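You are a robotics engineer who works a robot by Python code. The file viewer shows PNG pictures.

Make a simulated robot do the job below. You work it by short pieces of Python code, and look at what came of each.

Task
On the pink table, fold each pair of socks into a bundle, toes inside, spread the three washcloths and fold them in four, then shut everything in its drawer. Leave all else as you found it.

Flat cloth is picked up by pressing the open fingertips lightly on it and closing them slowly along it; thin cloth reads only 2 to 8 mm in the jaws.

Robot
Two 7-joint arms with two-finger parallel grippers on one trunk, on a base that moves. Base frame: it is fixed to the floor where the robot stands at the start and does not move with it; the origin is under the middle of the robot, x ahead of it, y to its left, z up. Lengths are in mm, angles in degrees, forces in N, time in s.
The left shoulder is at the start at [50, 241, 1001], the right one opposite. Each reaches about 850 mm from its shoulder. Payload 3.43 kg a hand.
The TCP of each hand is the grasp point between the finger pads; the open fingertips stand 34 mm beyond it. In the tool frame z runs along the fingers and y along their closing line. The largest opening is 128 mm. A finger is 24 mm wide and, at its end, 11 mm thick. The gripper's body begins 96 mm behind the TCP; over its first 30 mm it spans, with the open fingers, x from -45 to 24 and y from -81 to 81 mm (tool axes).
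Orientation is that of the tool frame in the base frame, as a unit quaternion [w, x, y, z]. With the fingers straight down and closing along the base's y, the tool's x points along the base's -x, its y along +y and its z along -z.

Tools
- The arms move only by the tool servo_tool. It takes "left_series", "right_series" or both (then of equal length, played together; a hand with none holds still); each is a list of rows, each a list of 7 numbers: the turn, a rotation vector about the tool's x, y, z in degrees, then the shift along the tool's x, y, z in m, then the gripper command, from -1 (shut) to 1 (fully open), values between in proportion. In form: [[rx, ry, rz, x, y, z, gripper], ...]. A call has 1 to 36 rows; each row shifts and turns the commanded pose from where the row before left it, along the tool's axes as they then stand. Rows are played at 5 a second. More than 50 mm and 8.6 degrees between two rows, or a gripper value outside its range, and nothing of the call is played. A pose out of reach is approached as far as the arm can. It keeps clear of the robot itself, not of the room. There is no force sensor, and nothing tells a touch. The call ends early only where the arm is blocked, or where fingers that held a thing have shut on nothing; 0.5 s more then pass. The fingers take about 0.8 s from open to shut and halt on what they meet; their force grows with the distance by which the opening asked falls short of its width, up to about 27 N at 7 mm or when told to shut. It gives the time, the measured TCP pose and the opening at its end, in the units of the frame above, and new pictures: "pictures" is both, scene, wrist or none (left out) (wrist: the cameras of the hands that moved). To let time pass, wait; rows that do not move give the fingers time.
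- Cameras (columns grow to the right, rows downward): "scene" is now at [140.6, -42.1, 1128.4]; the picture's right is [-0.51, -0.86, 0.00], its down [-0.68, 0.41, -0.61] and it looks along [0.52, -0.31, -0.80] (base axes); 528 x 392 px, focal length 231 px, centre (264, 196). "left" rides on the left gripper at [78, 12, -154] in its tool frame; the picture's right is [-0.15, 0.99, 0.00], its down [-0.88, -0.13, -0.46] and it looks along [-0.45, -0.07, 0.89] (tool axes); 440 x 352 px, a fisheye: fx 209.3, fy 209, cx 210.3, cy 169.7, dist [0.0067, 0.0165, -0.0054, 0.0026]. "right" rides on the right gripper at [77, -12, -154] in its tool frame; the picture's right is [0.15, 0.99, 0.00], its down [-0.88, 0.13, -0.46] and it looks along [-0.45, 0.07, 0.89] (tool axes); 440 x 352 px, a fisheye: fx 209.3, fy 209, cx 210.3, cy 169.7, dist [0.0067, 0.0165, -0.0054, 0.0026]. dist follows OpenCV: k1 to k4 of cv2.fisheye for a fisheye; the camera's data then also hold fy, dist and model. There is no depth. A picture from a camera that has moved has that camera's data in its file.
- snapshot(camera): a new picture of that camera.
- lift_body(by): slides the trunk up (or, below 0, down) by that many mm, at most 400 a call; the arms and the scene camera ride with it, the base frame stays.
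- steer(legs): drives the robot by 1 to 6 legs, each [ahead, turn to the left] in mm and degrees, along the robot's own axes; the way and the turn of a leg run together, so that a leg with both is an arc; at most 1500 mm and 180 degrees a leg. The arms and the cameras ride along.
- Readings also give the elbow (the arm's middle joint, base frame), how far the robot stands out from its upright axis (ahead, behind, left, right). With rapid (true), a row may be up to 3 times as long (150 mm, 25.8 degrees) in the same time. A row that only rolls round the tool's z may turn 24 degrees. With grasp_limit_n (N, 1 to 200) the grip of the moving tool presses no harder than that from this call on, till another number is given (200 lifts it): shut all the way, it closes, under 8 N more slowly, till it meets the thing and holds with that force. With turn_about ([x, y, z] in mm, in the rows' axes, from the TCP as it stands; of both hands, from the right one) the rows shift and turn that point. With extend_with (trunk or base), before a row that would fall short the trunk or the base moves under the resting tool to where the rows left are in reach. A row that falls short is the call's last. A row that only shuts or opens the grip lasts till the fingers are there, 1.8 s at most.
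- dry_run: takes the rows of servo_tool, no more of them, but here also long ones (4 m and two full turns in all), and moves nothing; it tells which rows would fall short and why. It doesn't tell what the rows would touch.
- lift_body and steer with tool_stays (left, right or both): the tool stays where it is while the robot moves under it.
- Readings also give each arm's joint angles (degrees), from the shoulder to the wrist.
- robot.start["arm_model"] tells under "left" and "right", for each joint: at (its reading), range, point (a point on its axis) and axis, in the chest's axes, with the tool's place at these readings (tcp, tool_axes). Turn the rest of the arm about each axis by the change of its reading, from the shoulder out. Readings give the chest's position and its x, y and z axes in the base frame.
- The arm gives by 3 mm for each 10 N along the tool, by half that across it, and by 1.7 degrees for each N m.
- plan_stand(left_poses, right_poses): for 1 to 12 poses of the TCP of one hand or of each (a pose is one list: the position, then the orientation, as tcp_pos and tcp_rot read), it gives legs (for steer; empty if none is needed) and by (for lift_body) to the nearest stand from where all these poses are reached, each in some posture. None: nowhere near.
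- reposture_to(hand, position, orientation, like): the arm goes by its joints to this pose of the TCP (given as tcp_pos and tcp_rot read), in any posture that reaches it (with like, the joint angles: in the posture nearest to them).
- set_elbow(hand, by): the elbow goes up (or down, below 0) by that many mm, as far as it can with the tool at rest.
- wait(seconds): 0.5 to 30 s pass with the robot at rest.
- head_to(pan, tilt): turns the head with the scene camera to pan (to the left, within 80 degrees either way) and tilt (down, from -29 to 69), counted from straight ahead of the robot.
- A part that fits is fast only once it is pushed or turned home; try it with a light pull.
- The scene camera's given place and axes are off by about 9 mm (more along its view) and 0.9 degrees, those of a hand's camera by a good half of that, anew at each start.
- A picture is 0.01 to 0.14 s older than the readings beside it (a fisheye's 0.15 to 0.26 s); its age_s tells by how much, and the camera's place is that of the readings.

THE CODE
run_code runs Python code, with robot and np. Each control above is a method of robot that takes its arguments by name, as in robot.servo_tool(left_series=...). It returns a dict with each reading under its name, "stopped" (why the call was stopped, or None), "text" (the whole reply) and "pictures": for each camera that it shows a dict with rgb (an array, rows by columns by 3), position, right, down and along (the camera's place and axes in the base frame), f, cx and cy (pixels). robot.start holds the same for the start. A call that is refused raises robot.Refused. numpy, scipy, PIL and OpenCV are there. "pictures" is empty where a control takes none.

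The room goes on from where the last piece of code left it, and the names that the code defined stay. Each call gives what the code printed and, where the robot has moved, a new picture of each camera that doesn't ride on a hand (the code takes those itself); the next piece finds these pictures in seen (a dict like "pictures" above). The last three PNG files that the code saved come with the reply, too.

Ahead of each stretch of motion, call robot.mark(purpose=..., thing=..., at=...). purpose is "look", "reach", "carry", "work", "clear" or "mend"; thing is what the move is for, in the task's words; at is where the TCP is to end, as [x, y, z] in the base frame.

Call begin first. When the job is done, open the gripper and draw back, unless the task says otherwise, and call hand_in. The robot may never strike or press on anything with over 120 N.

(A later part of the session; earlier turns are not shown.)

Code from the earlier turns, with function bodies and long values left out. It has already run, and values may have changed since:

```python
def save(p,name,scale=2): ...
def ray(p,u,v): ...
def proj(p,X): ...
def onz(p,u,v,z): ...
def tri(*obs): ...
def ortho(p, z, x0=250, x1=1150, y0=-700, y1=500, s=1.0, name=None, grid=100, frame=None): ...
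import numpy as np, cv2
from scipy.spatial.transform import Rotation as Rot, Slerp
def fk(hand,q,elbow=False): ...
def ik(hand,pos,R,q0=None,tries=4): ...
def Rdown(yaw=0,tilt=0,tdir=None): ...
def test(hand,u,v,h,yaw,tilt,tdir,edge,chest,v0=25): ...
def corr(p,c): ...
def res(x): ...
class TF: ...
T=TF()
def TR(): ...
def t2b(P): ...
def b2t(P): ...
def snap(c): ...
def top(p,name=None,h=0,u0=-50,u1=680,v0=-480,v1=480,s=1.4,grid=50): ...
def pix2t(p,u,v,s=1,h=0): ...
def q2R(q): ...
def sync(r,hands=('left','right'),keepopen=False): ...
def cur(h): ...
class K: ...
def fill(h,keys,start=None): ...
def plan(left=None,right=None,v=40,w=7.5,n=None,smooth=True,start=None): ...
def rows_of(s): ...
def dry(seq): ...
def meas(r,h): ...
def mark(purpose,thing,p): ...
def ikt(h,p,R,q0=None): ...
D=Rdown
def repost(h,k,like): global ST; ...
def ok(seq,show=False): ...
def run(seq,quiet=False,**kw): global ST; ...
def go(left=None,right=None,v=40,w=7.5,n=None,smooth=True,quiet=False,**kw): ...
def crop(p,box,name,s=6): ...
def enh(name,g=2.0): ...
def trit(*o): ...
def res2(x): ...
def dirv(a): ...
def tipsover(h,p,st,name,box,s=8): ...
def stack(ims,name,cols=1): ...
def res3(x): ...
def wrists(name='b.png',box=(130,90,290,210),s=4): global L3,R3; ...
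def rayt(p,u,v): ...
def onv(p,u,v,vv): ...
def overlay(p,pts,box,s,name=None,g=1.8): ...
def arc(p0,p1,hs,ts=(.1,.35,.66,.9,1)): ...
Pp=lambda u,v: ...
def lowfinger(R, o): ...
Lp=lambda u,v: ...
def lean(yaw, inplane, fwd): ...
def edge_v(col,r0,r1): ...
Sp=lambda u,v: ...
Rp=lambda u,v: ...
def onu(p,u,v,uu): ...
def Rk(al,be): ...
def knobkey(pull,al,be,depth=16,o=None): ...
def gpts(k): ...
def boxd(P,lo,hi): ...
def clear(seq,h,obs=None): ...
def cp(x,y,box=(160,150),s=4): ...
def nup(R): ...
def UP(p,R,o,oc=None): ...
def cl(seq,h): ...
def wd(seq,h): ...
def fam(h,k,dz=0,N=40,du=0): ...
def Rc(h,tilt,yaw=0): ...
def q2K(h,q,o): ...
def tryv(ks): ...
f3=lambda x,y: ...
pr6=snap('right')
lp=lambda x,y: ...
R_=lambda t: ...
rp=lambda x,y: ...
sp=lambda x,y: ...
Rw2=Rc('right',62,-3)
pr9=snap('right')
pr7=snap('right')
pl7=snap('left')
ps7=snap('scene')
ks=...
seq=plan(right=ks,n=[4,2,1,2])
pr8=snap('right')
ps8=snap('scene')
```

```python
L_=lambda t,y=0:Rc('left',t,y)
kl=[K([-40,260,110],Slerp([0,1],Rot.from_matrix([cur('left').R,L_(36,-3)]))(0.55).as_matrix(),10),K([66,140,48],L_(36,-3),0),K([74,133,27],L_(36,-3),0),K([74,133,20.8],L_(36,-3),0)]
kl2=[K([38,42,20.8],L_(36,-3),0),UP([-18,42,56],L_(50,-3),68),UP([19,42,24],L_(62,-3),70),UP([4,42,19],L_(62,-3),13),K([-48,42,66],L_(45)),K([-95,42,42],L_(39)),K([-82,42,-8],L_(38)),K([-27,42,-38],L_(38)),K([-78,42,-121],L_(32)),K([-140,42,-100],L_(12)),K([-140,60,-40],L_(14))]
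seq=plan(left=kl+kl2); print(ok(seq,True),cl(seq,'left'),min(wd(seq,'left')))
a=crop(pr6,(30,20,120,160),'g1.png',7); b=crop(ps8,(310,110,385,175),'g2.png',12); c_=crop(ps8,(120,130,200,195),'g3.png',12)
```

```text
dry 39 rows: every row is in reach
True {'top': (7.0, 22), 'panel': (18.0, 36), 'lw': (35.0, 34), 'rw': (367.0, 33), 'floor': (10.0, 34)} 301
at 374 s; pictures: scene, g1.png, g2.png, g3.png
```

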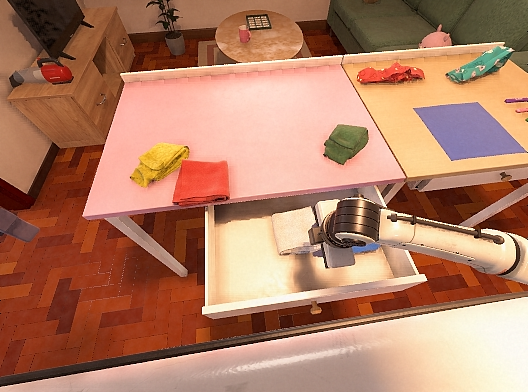

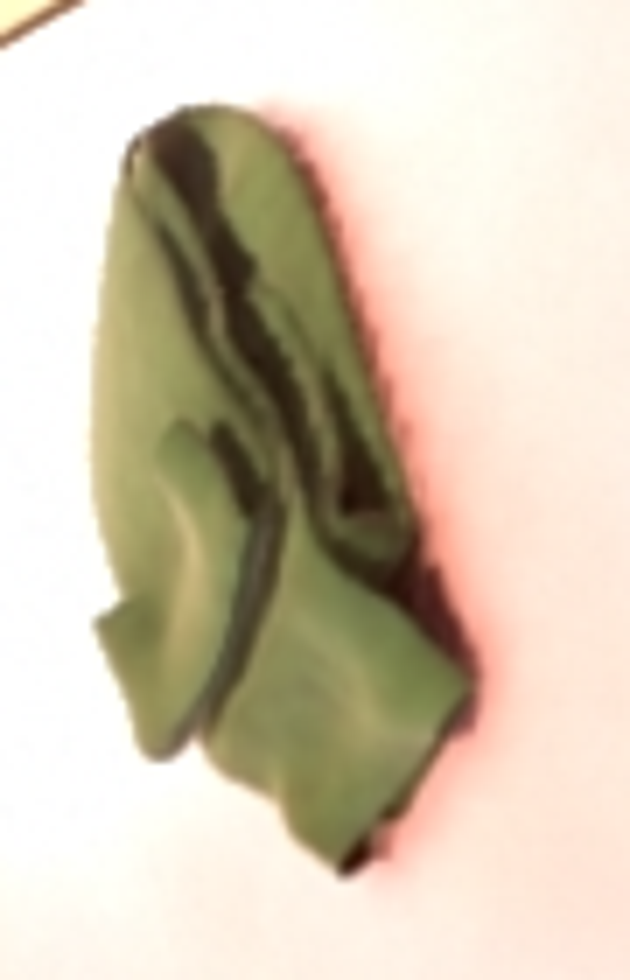

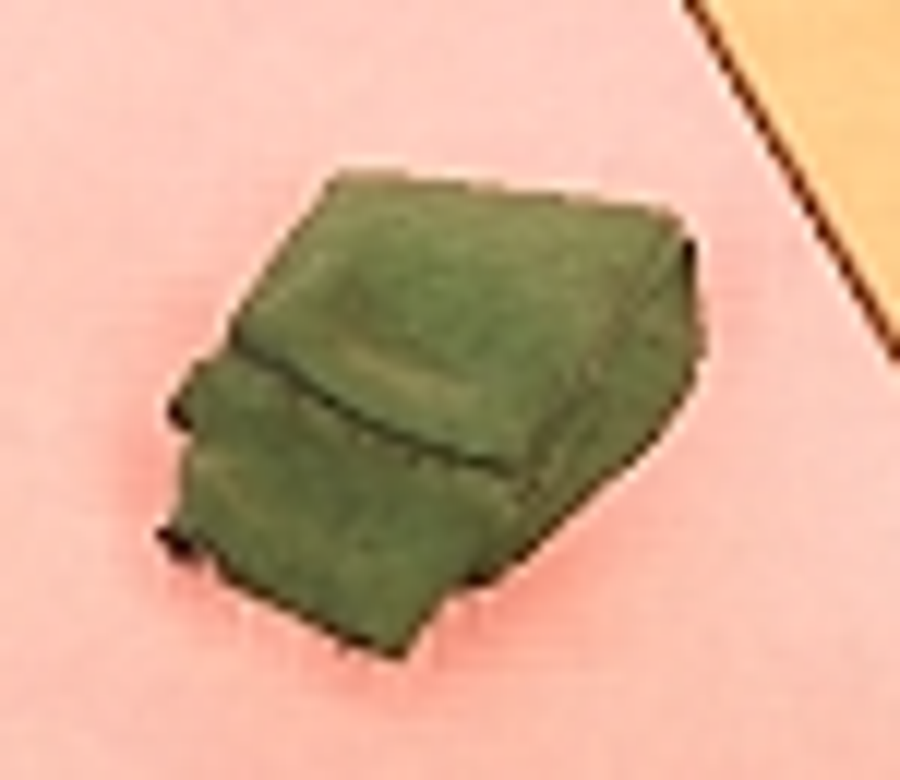

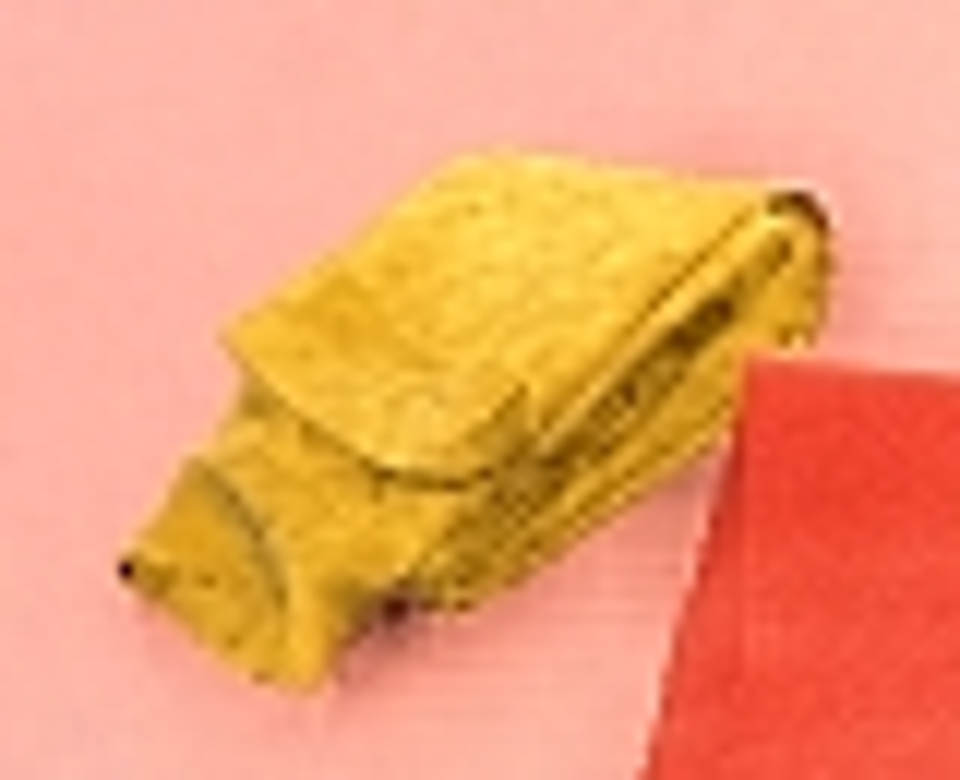

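```python
Rg=D(136,13,-10)
kr=[K([-90,-190,35],D(102,14,0),70),K([90,-290,85],D(128,13,-5),120),K([140,-315,85],Rg,128),K([150,-318,80],Rg,128)]
seq=plan(left=kl,right=kr,v=[40,40,25,8]); print(ok(seq,True),cl(seq,'right'),wd(seq,'right'))
mark('reach','red washcloth',[74,133,21])
r=go(left=kl,right=kr,v=[40,40,25,8])
pl9=snap('left'); crop(pl9,(110,50,310,220),'l.png',5)
prg=snap('right'); crop(prg,(110,30,310,200),'r.png',5)
```

```text
dry 17 rows: every row is in reach
True {'top': (62.0, 7), 'panel': (68.0, 0), 'lw': (251.0, 0), 'rw': (102.0, 17), 'floor': (87.0, 0)} [318, 309, 303, 301, 301, 305, 310, 324, 348, 381, 416, 450, 477, 499, 517, 529, 537, 540]
left t 378.4 tip [ 75.1 132.8  21.7] err [ 1.1 -0.2  0.9] rot err 0.2 open 0.0 q [89, 25, -124, 101, 38, -55, 11]
right t 378.4 tip [ 151.  -317.6   79.1] err [ 1.   0.4 -0.9] rot err 0.1 open 125.5 q [65, 37, -58, 63, 58, -84, -116]
at 378 s; pictures: scene, l.png, r.png
```

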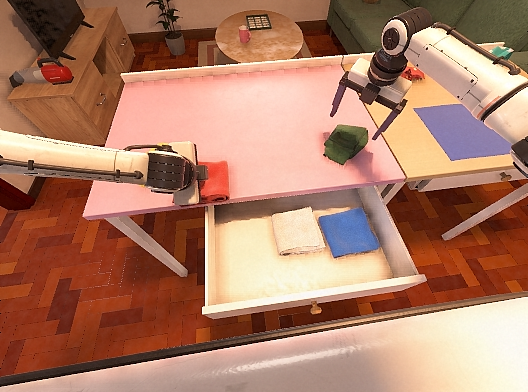

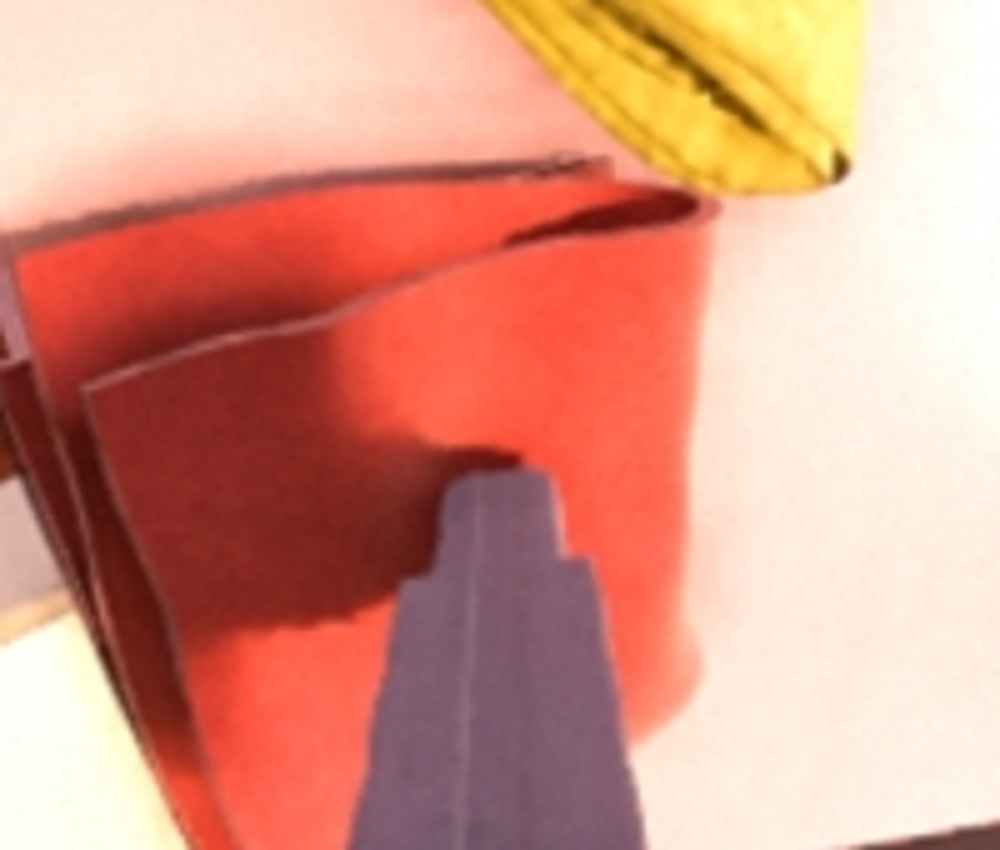

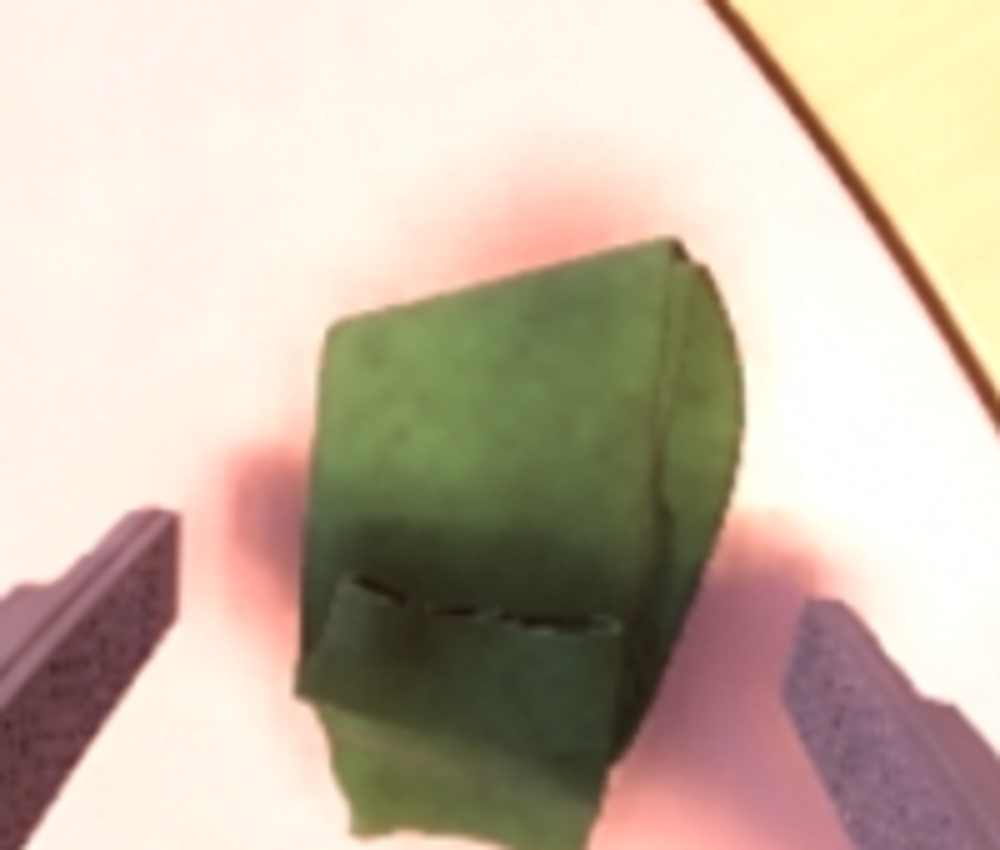

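```python
print([pix2t(pl9,*[a+.5 for a in rp(x,y)],1,hh).tolist() for x,y,hh in ((85,390,20),(200,740,19),(15,255,13),(110,640,13),(5,370,6),(90,600,3),(715,205,14),(700,680,14))])
mark('carry','red washcloth',[41,42,21])
r=go(left=[K([62,90,21.2],L_(36,-3),0),K([42,42,21.2],L_(36,-3),0)],v=18)
pl9=snap('left'); crop(pl9,(90,50,290,220),'l.png',5)
ps9=snap('scene'); top(ps9,'t.png',h=17,u0=-100,u1=260,v0=-150,v1=350,s=1.8)
```

```text
[[6.7, 187.9, 20.0], [4.1, 121.0, 19.0], [3.9, 211.3, 13.0], [-3.1, 144.0, 13.0], [-2.6, 193.6, 6.0], [-2.5, 148.5, 3.0], [153.2, 181.3, 14.0], [128.7, 63.4, 14.0]]
left t 379.9 tip [42.5 42.  21.9] err [0.5 0.  0.7] rot err 0.1 open 0.0 q [86, 11, -120, 99, 40, -64, 17]
at 380 s; pictures: scene, l.png, t.png
```

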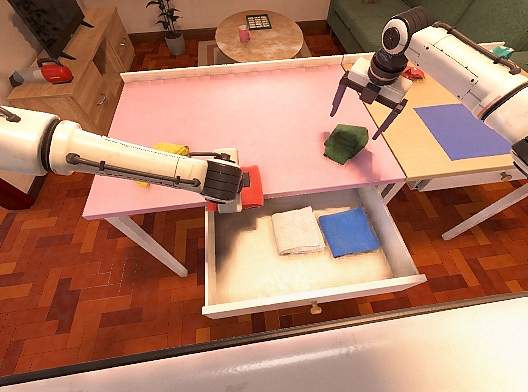

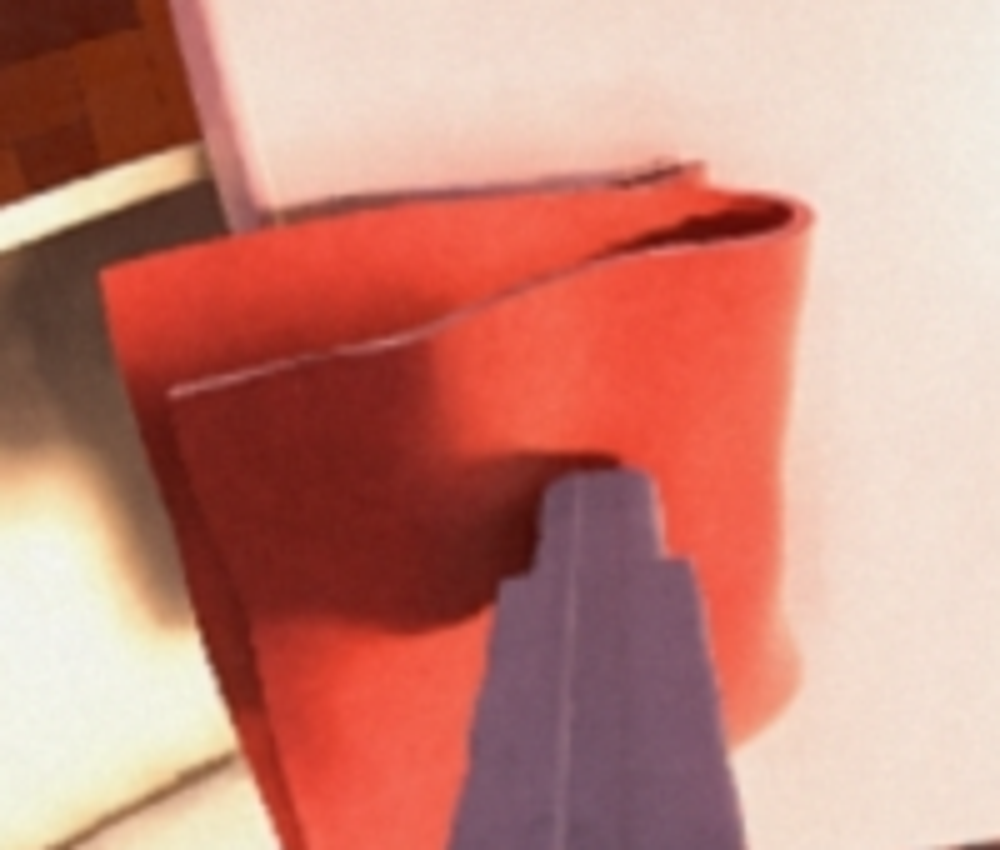

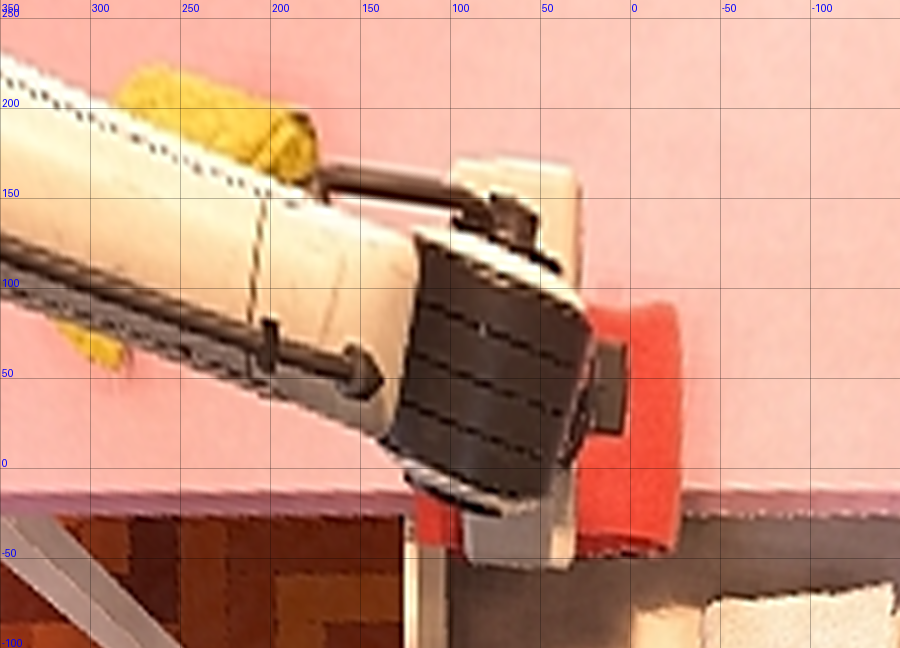

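```python
mark('reach','red washcloth',[0,42,12])
r=go(left=[K([22,42,46],L_(38,-2),8),UP([-18,42,60],L_(50,-1),68)],n=[2,3],v=25)
r=go(left=[UP([-14,42,32],L_(58,-1),70),UP([16,42,26],L_(62,-1),72)],n=[2,2],v=25)
pl9=snap('left'); crop(pl9,(110,50,310,220),'l.png',5)
```

```text
left t 381.8 tip [-39.   42.5  34. ] err [0.9 0.2 0.1] rot err 0.3 open 68.2 q [81, 6, -128, 115, 20, -90, 40]
left t 383.1 tip [ 0.3 41.9 -5.9] err [ 1.2 -0.4 -0.1] rot err 0.2 open 72.2 q [67, 7, -128, 100, -1, -91, 38]
at 383 s; pictures: scene, l.png
```

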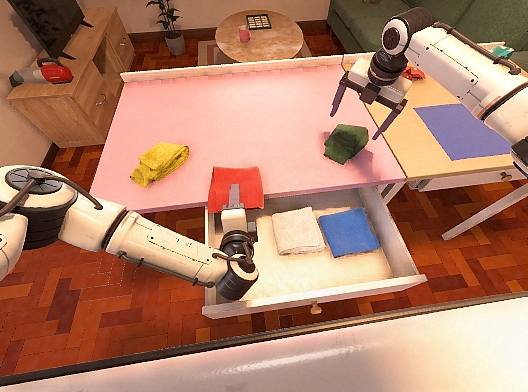

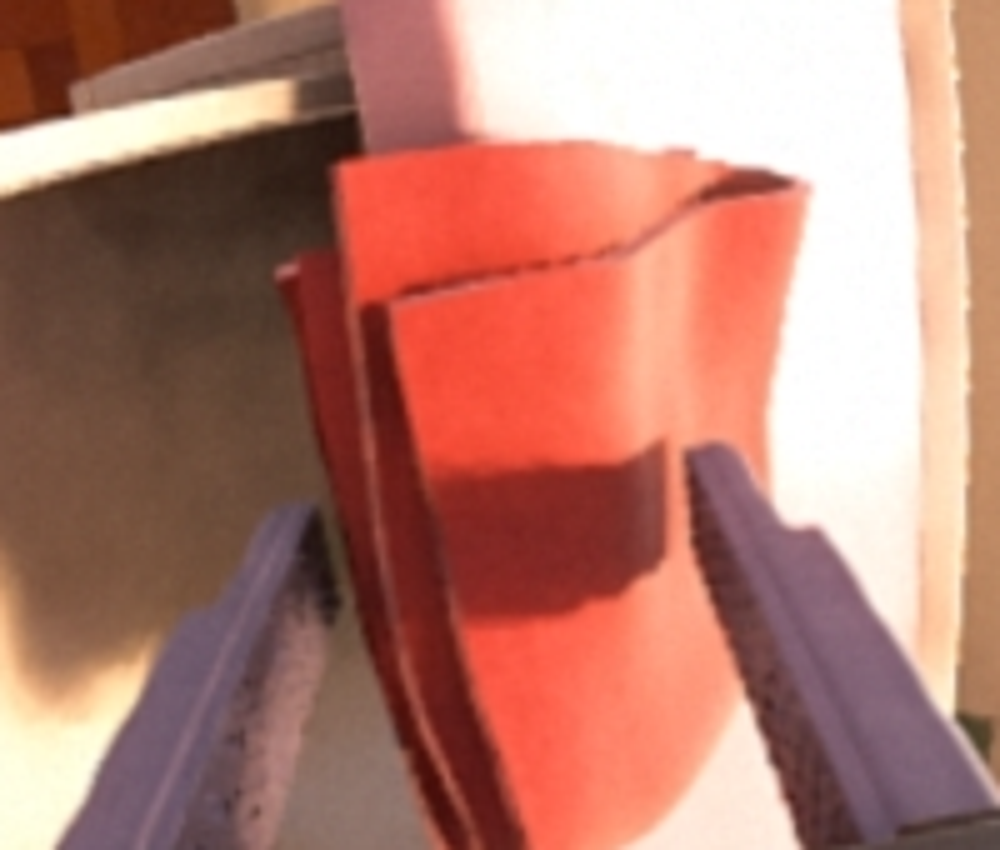

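```python
print('cam',b2t(pl9['position']).round())
for nm,pts in dict(top=((440,520),(455,600),(470,680)),second=((380,520),(393,600),(420,700)),bottom=((335,500),(352,570),(385,690))).items():
    print(nm,[onv(pl9,*rp(x,y),42).tolist() for x,y in pts])
print('table edge',pix2t(pl9,*[a+.5 for a in rp(455,60)],1,0),pix2t(pl9,*[a+.5 for a in rp(350,60)],1,-25))
ps9=snap('scene'); crop(ps9,(195,155,285,235),'s.png',10)
print(trit((pl9,*rp(333,163)),(ps9,207.5,212)))
```

```text
cam [-161.  126.   94.]
top [[4.0, 42.0, -24.0], [-27.0, 42.0, -2.0], [-49.0, 42.0, 14.0]]
second [[2.0, 42.0, -38.0], [-29.0, 42.0, -14.0], [-56.0, 42.0, 9.0]]
bottom [[11.0, 42.0, -57.0], [-20.0, 42.0, -30.0], [-55.0, 42.0, 2.0]]
table edge [  0.8 132.6   0. ] [  5.5 136.7 -25. ]
(array([-35., 122.,  -2.]), [1.8, 1.8])
at 383 s; pictures: s.png
```

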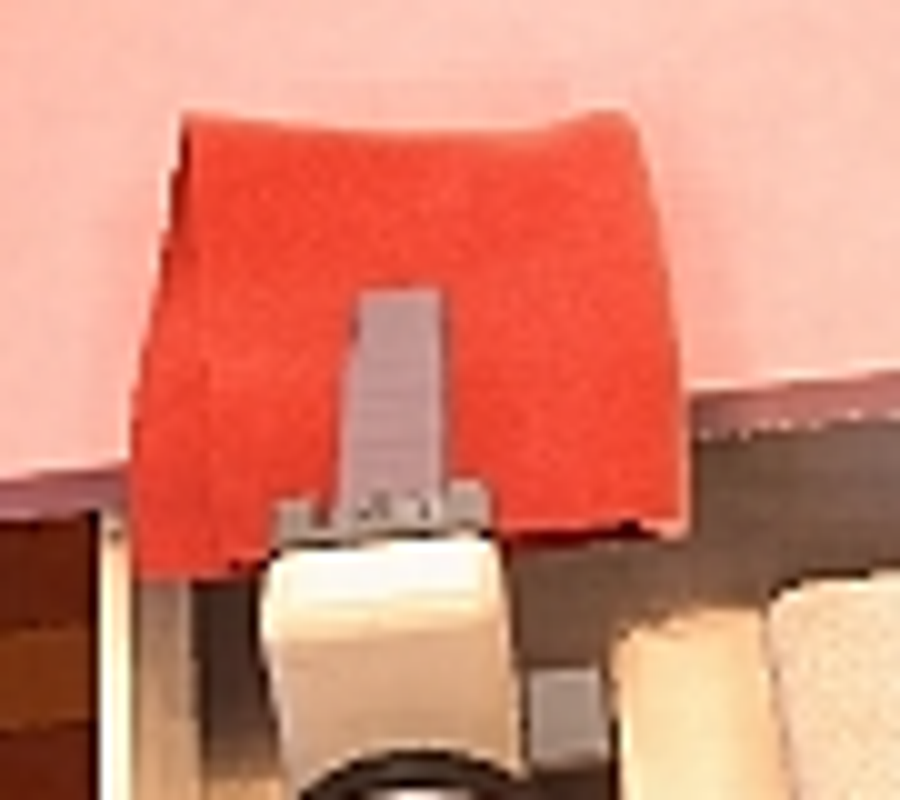

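```python
Lr=L_(62,-1)
r=go(left=[UP([22,42,25],Lr,72),UP([14,42,23],Lr,44),UP([5,42,20],Lr,20),UP([3,42,18],Lr,13,0)],n=[1,2,2,2],smooth=False)
pl9=snap('left'); crop(pl9,(110,50,310,220),'l.png',5)
```

```text
left t 385.2 tip [ 0.6 42.2 12.6] err [0.7 0.2 0.4] rot err 0.0 open 14.6 q [68, 8, -127, 104, 0, -93, 36]
at 385 s; pictures: scene, l.png
```

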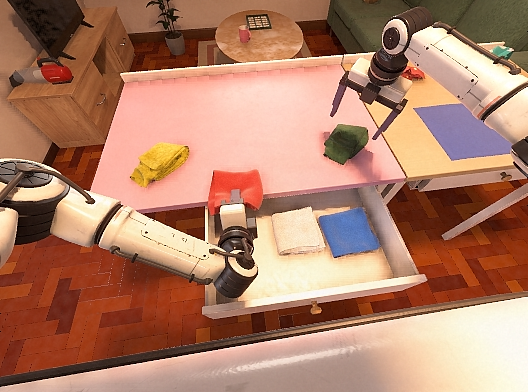

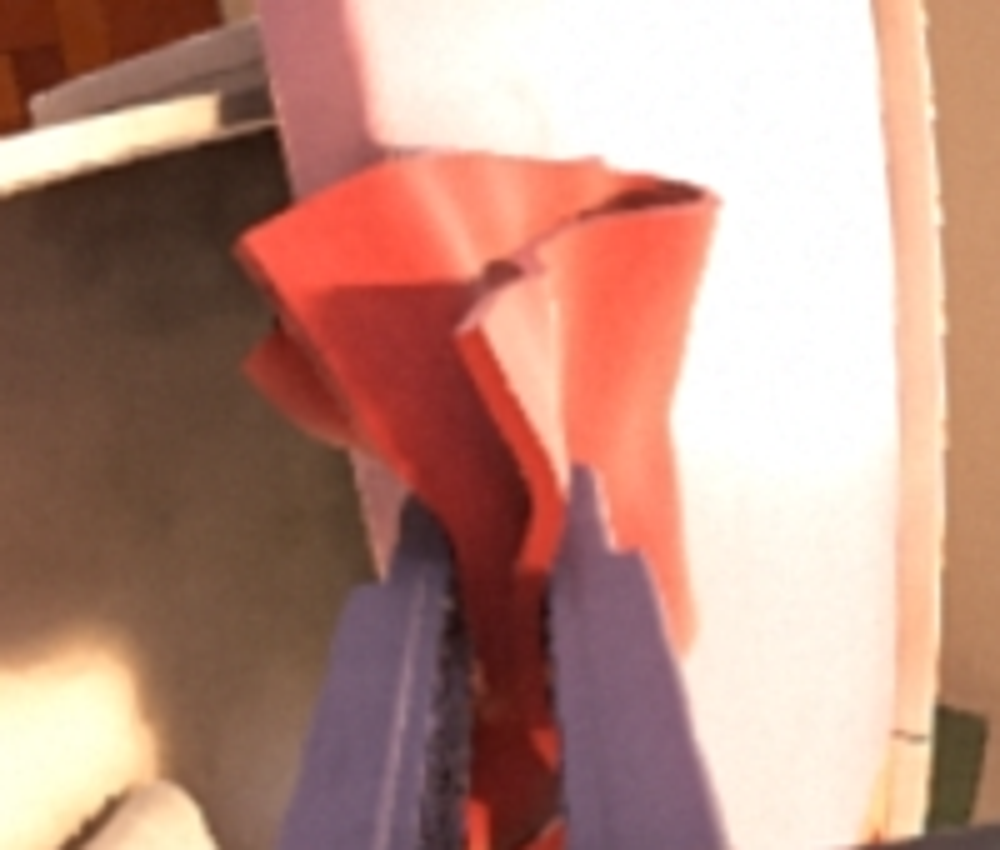

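```python
mark('carry','red washcloth',[-80,35,-121])
ks=[K([-14,41,42],L_(54,-1)),K([-48,38,66],L_(46)),K([-97,35,42],L_(41)),K([-82,35,-6],L_(40)),K([-48,35,-20],L_(40))]
r=go(left=ks,v=22)
pl7=snap('left'); crop(pl7,(110,50,290,220),'l.png',5)
ps7=snap('scene'); crop(ps7,(190,175,290,265),'s.png',9)
```

```text
left t 388.1 tip [-46.7  35.6 -19.8] err [1.3 0.6 0.2] rot err 0.2 open 13.3 q [70, 10, -118, 107, 22, -84, 27]
at 389 s; pictures: scene, l.png, s.png
```

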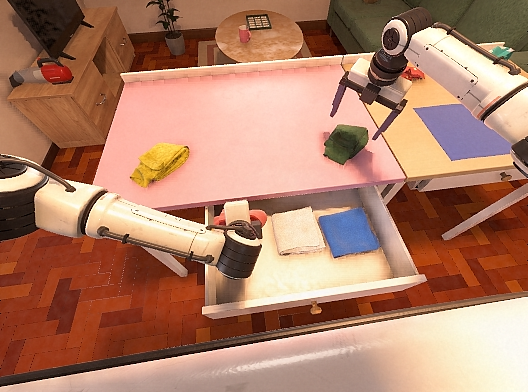

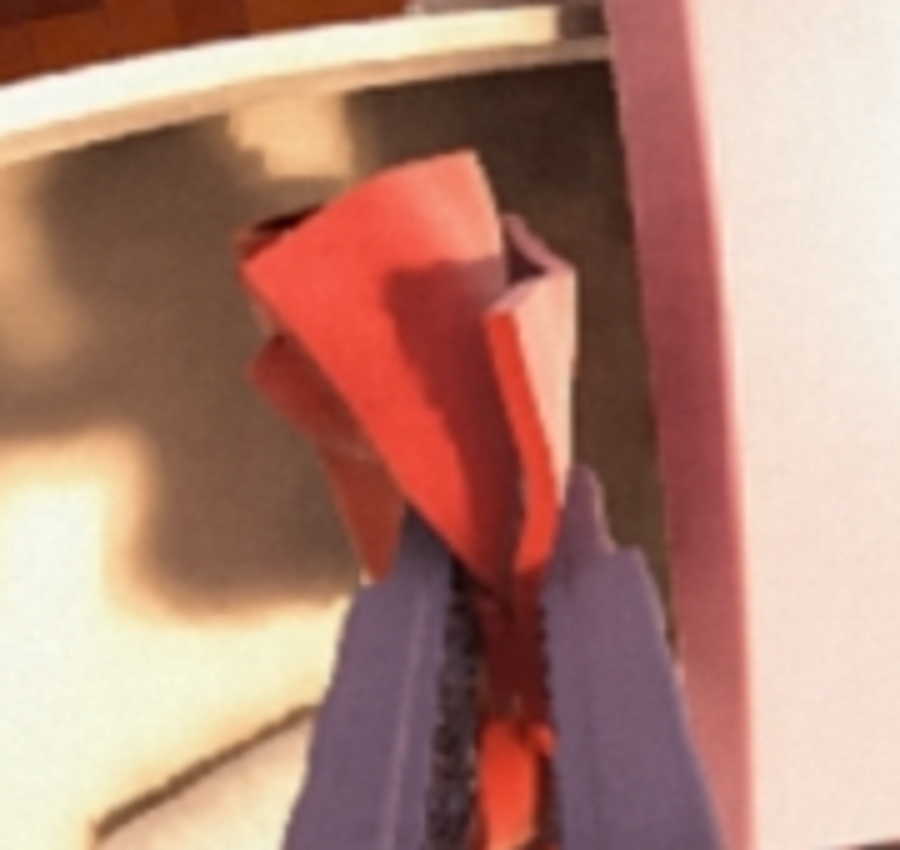

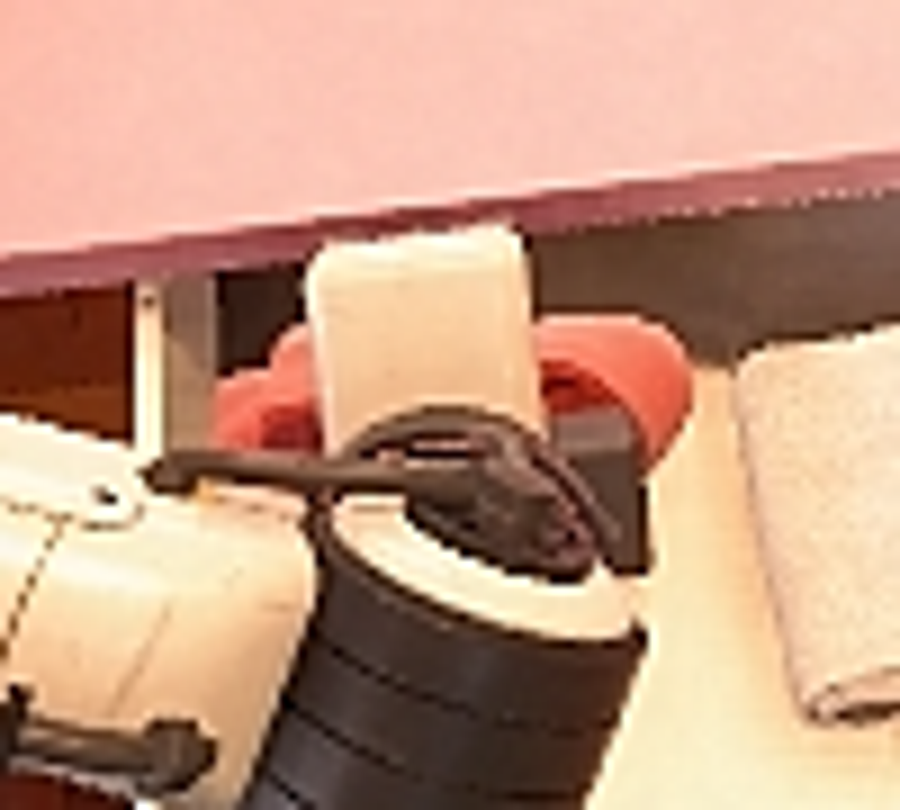

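```python
print('cam',b2t(pl7['position']).round())
for hh in (-60,-90,-110,-125): print(hh,[pix2t(pl7,*[a+.5 for a in rp(x,y)],1,hh).round().tolist() for x,y in ((237,238),(320,450),(372,580),(470,155),(250,375),(510,218))])
pr_=snap('right'); save(pr_,'r.png',2)
```

```text
cam [-160.  117.  135.]
-60 [[-70.0, 100.0, -60.0], [-62.0, 52.0, -60.0], [-57.0, 18.0, -60.0], [-10.0, 106.0, -60.0], [-74.0, 72.0, -60.0], [-1.0, 90.0, -60.0]]
-90 [[-57.0, 98.0, -90.0], [-47.0, 41.0, -90.0], [-41.0, 2.0, -90.0], [14.0, 105.0, -90.0], [-61.0, 65.0, -90.0], [24.0, 86.0, -90.0]]
-110 [[-48.0, 96.0, -110.0], [-37.0, 35.0, -110.0], [-30.0, -8.0, -110.0], [29.0, 104.0, -110.0], [-52.0, 61.0, -110.0], [40.0, 83.0, -110.0]]
-125 [[-41.0, 95.0, -125.0], [-30.0, 30.0, -125.0], [-22.0, -16.0, -125.0], [41.0, 103.0, -125.0], [-46.0, 57.0, -125.0], [53.0, 81.0, -125.0]]
at 389 s; pictures: r.png
```

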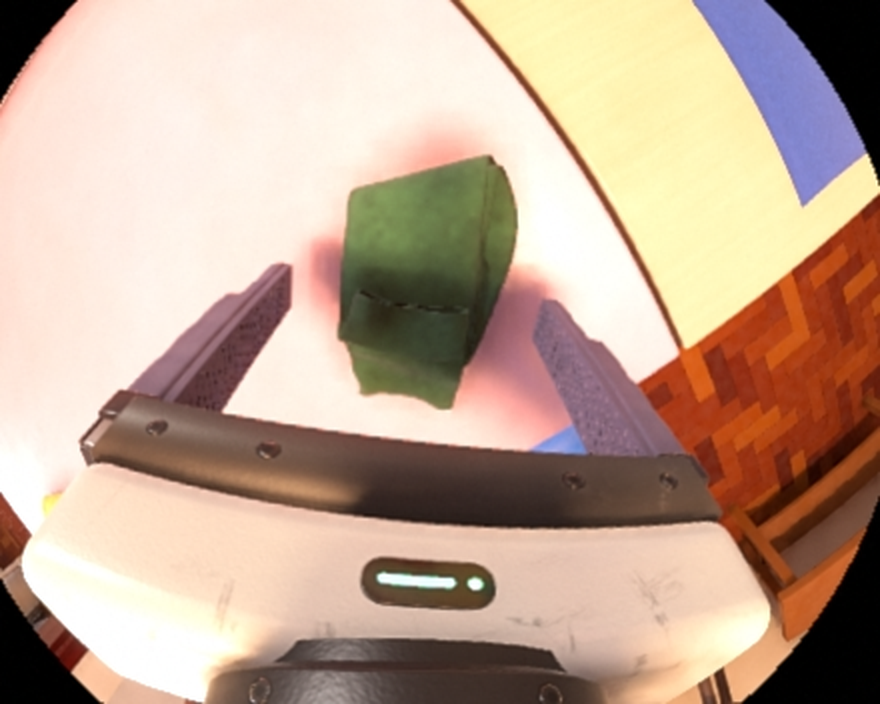

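```python
ks=[K([-28,35,-37],L_(40)),K([-29,35,-50],L_(40)),K([-60,35,-64],L_(38)),K([-80,35,-92],L_(35))]
seq=plan(left=ks+[K([-83,35,-121],L_(32))],v=20); print(cl(seq,'left'),ok(seq))
r=go(left=ks,v=20)
pl7=snap('left'); crop(pl7,(110,50,290,220),'l.png',5)
ps7=snap('scene'); crop(ps7,(190,175,290,265),'s.png',9)
```

```text
{'top': (20.0, 2), 'panel': (17.0, 9), 'lw': (33.0, 9), 'rw': (360.0, 6), 'floor': (13.0, 9)} True
left t 390.5 tip [-79.2  35.5 -92.7] err [ 0.8  0.5 -0.7] rot err 0.4 open 13.3 q [62, 9, -121, 100, 19, -78, 29]
at 391 s; pictures: scene, l.png, s.png
```

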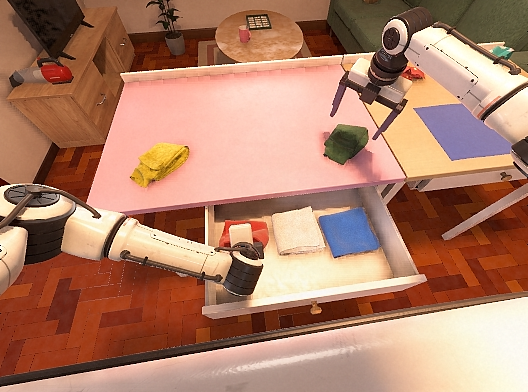

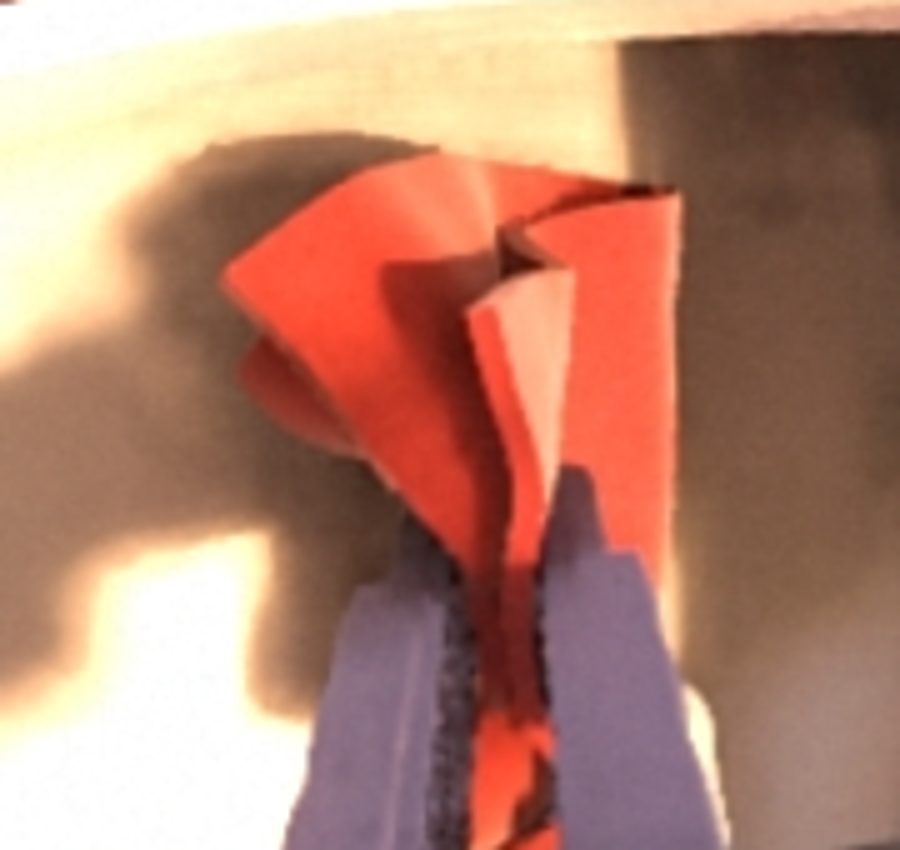

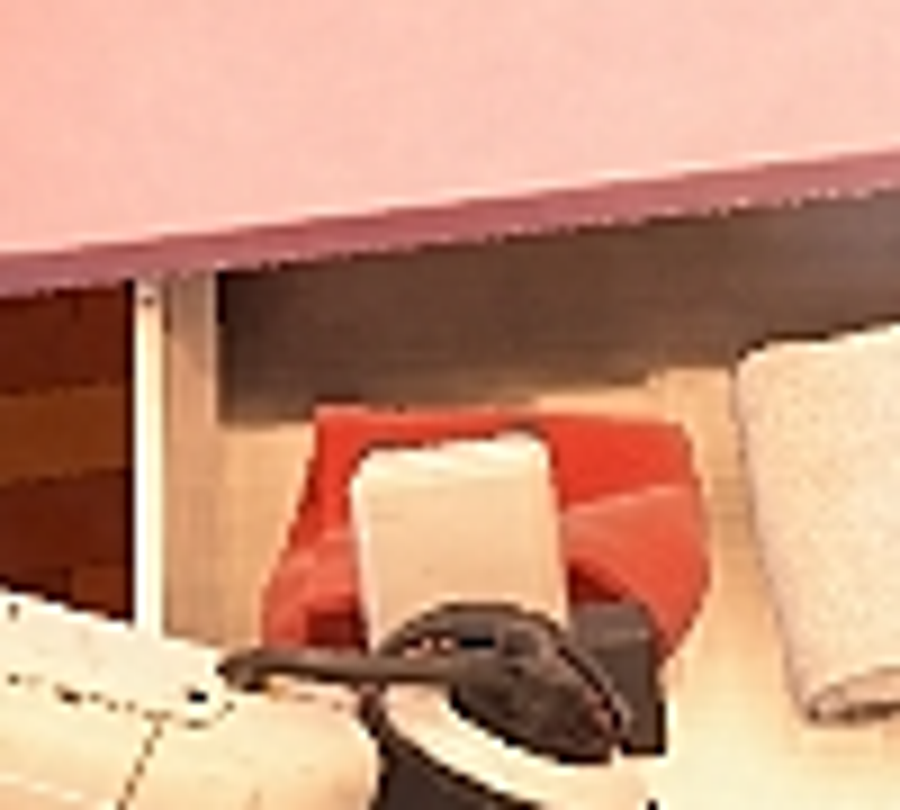

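```python
ks=[K([-98,35,-108],L_(30)),K([-108,35,-123],L_(25))]
ks2=[K([-129,35,-118],L_(14),44),K([-156,35,-115],L_(7),44),K([-166,38,-100],L_(6),44),K([-150,60,-35],L_(12),50)]
print(cl(plan(left=ks+ks2),'left'))
r=go(left=ks,v=15)
mark('clear','red washcloth',[-150,60,-35])
r=go(left=ks2,n=[4,2,1,2])
pl8=snap('left'); crop(pl8,(110,50,310,220),'l.png',5)
ps8=snap('scene'); crop(ps8,(190,175,400,300),'s.png',6)
```

```text
{'top': (86.0, 4), 'panel': (17.0, 2), 'lw': (45.0, 2), 'rw': (360.0, 0), 'floor': (11.0, 3)}
left t 391.9 tip [-106.6   35.  -122.4] err [ 1.4 -0.   0.6] rot err 0.5 open 13.0 q [61, 9, -119, 97, 27, -72, 23]
left t 394.4 tip [-149.3   60.2  -34.9] err [0.7 0.2 0.1] rot err 0.4 open 50.5 q [72, 18, -112, 114, 50, -76, 17]
at 394 s; pictures: scene, l.png, s.png
```

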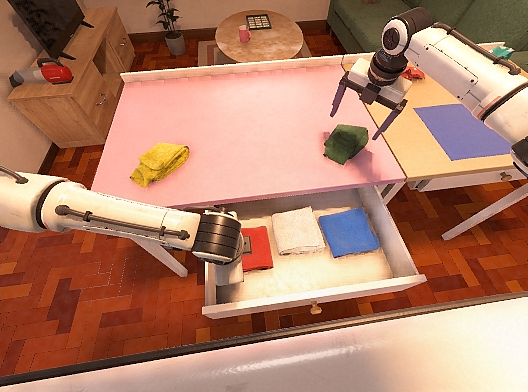

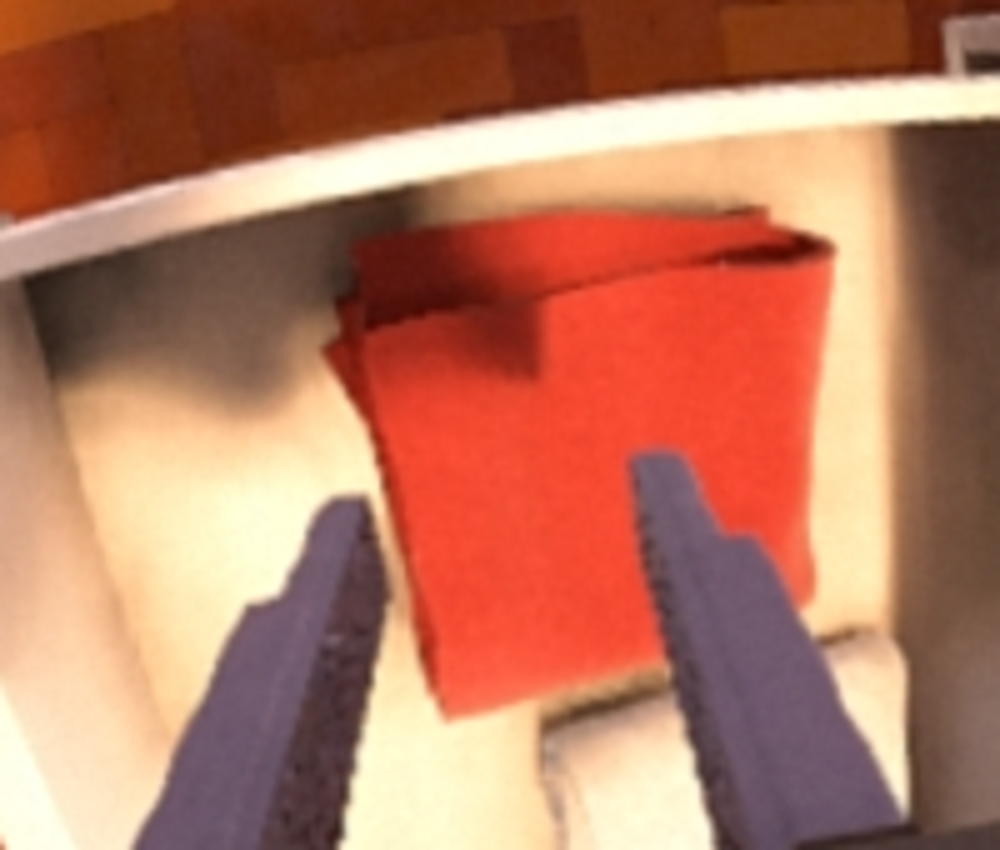

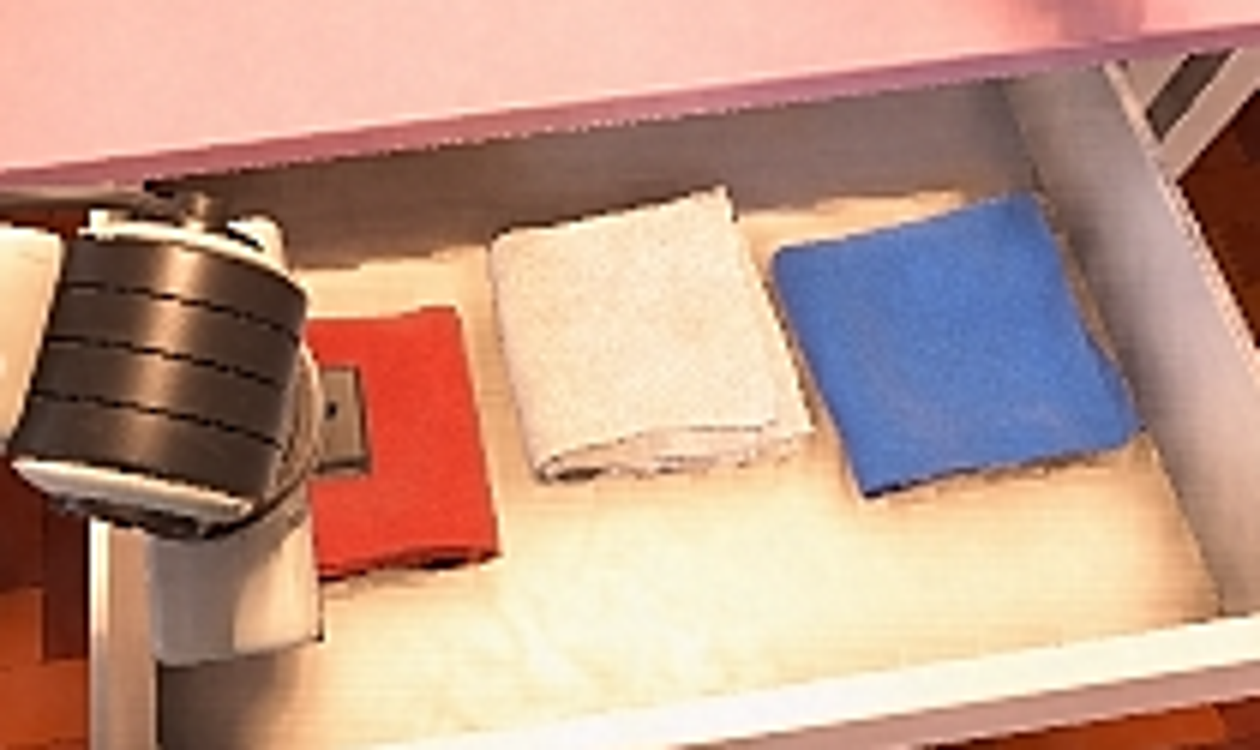

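```python
prg=snap('right')
gp=lambda x,y:(110+x/5,30+y/5)
print('green left',[pix2t(prg,*gp(x,y),1,hh).round().tolist() for x,y,hh in ((330,325,20),(308,480,20),(300,690,15),(350,835,3))])
print('green right',[pix2t(prg,*gp(x,y),1,hh).round().tolist() for x,y,hh in ((675,238,25),(712,270,12),(744,400,3),(700,590,3),(620,760,3),(660,500,25))])
print('hem',[pix2t(prg,*gp(x,y),1,hh).round().tolist() for x,y,hh in ((352,575,35),(620,628,35))])
print('red',[pix2t(pl8,*[a+.5 for a in rp(x,y)],1,hh).round().tolist() for x,y,hh in ((322,350,-135),(358,242,-125),(445,720,-122),(833,247,-122),(815,600,-122))])
print('panel floor line',[pix2t(pl8,*[a+.5 for a in rp(x,y)],1,-139).round().tolist() for x,y in ((30,300),(170,760))])
top(ps8,'t.png',h=-124,u0=-280,u1=100,v0=-420,v1=200,s=2)
# finger profile, from the right camera, on the plane of the finger's near side (tool x=+12)
def ontool(p,h,px,py,xx=12):
    c=cur(h); o=b2t(p['position']); q=b2t(onz(p,px,py,T.o[2]-300)); d=q-o
    ol=c.R.T@(o-c.p); dl=c.R.T@d; t=(xx-ol[0])/dl[0]; return (ol+t*dl).round(1)
print([ontool(pl8,'left',*rp(x,y)).tolist() for x,y in ((630,455),(685,455),(722,532),(755,537),(800,620),(905,820),(368,497),(322,503),(280,597),(247,607),(135,845))])
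```

```text
green left [[228.0, -314.0, 20.0], [199.0, -286.0, 20.0], [156.0, -248.0, 15.0], [112.0, -228.0, 3.0]]
green right [[196.0, -396.0, 25.0], [185.0, -401.0, 12.0], [152.0, -390.0, 3.0], [116.0, -352.0, 3.0], [88.0, -308.0, 3.0], [145.0, -357.0, 25.0]]
hem [[172.0, -285.0, 35.0], [125.0, -332.0, 35.0]]
red [[-177.0, 83.0, -135.0], [-162.0, 112.0, -125.0], [-165.0, -36.0, -122.0], [-26.0, 89.0, -122.0], [-37.0, -26.0, -122.0]]
panel floor line [[-254.0, 116.0, -139.0], [-256.0, -38.0, -139.0]]
[[12.0, 26.9, 0.5], [12.0, 37.1, -3.5], [12.0, 37.0, -40.7], [12.0, 41.6, -44.2], [12.0, 41.7, -71.8], [12.0, 42.1, -114.4], [12.0, -24.7, -1.9], [12.0, -34.2, -1.3], [12.0, -34.9, -42.0], [12.0, -40.1, -44.0], [12.0, -41.3, -103.2]]
at 394 s; pictures: t.png
```

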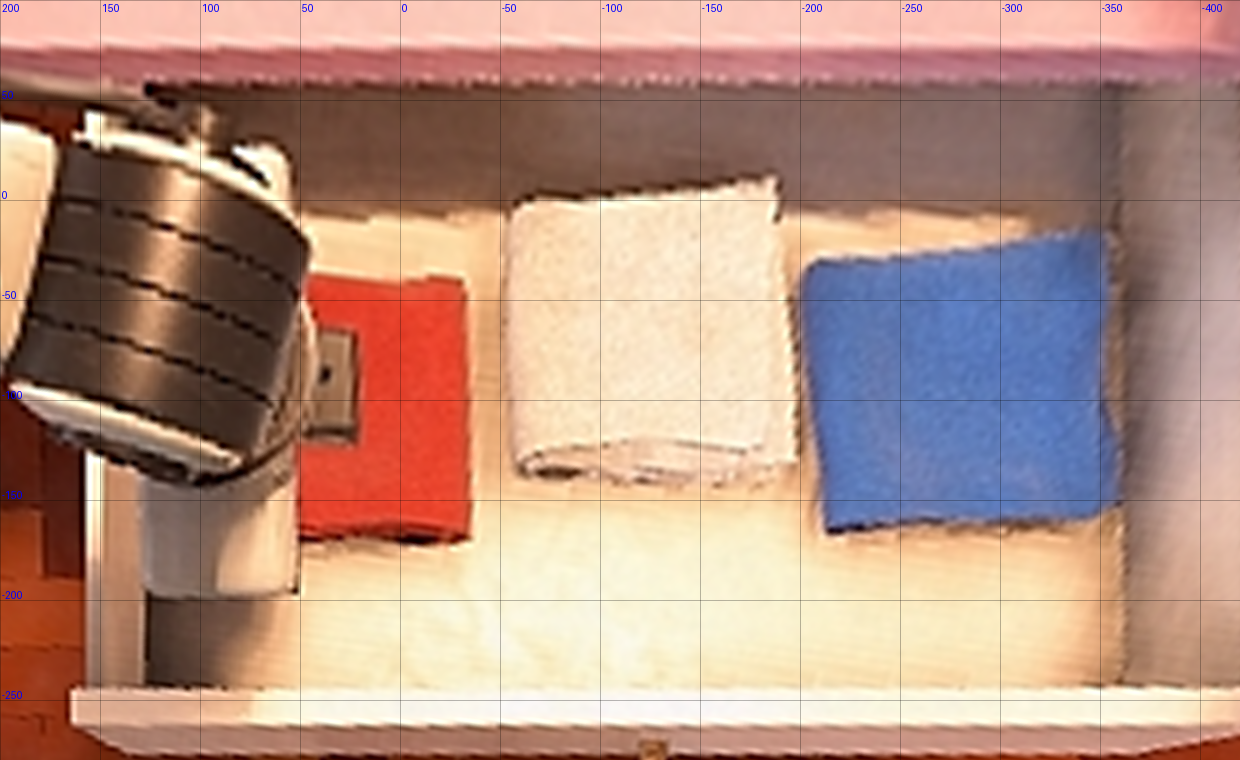

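```python
Rg=D(138.5,10,-41.5); gc=np.array([161.4,-323.2,0])
Ry=D(-38,12,-38)
kl=[K([-90,120,50],D(-75,14,-10),80),K([95,245,88],D(-48,13,-30),125),K([145,262,85],Ry,128)]
kr=[K(gc+[-6,4,55],Rg,128),K(gc+[0,0,15],Rg,128),K(gc+[0,0,3.2],Rg,128)]
seq=plan(left=kl,right=kr,v=[40,40,20]); print(ok(seq,True),cl(seq,'left'),wd(seq,'right')[-1])
mark('reach','green sock bundle',gc+[0,0,3])
r=go(left=kl,right=kr,v=[40,40,20])
prg=snap('right'); crop(prg,(110,30,310,220),'r.png',5)
ply=snap('left'); crop(ply,(110,30,310,220),'l.png',5)
```

```text
dry 13 rows: every row is in reach
True {'top': (72.0, 5), 'panel': (59.0, 0), 'lw': (48.0, 1), 'rw': (400.0, 0), 'floor': (98.0, 0)} 588
left t 397.8 tip [145.3 262.1  84.6] err [ 0.3  0.1 -0.4] rot err 0.1 open 128.0 q [83, 33, -91, 61, 89, -71, -11]
right t 397.8 tip [ 161.7 -322.9    3.2] err [0.3 0.3 0. ] rot err 0.1 open 127.7 q [66, 25, -62, 39, 55, -78, -126]
at 398 s; pictures: scene, r.png, l.png
```

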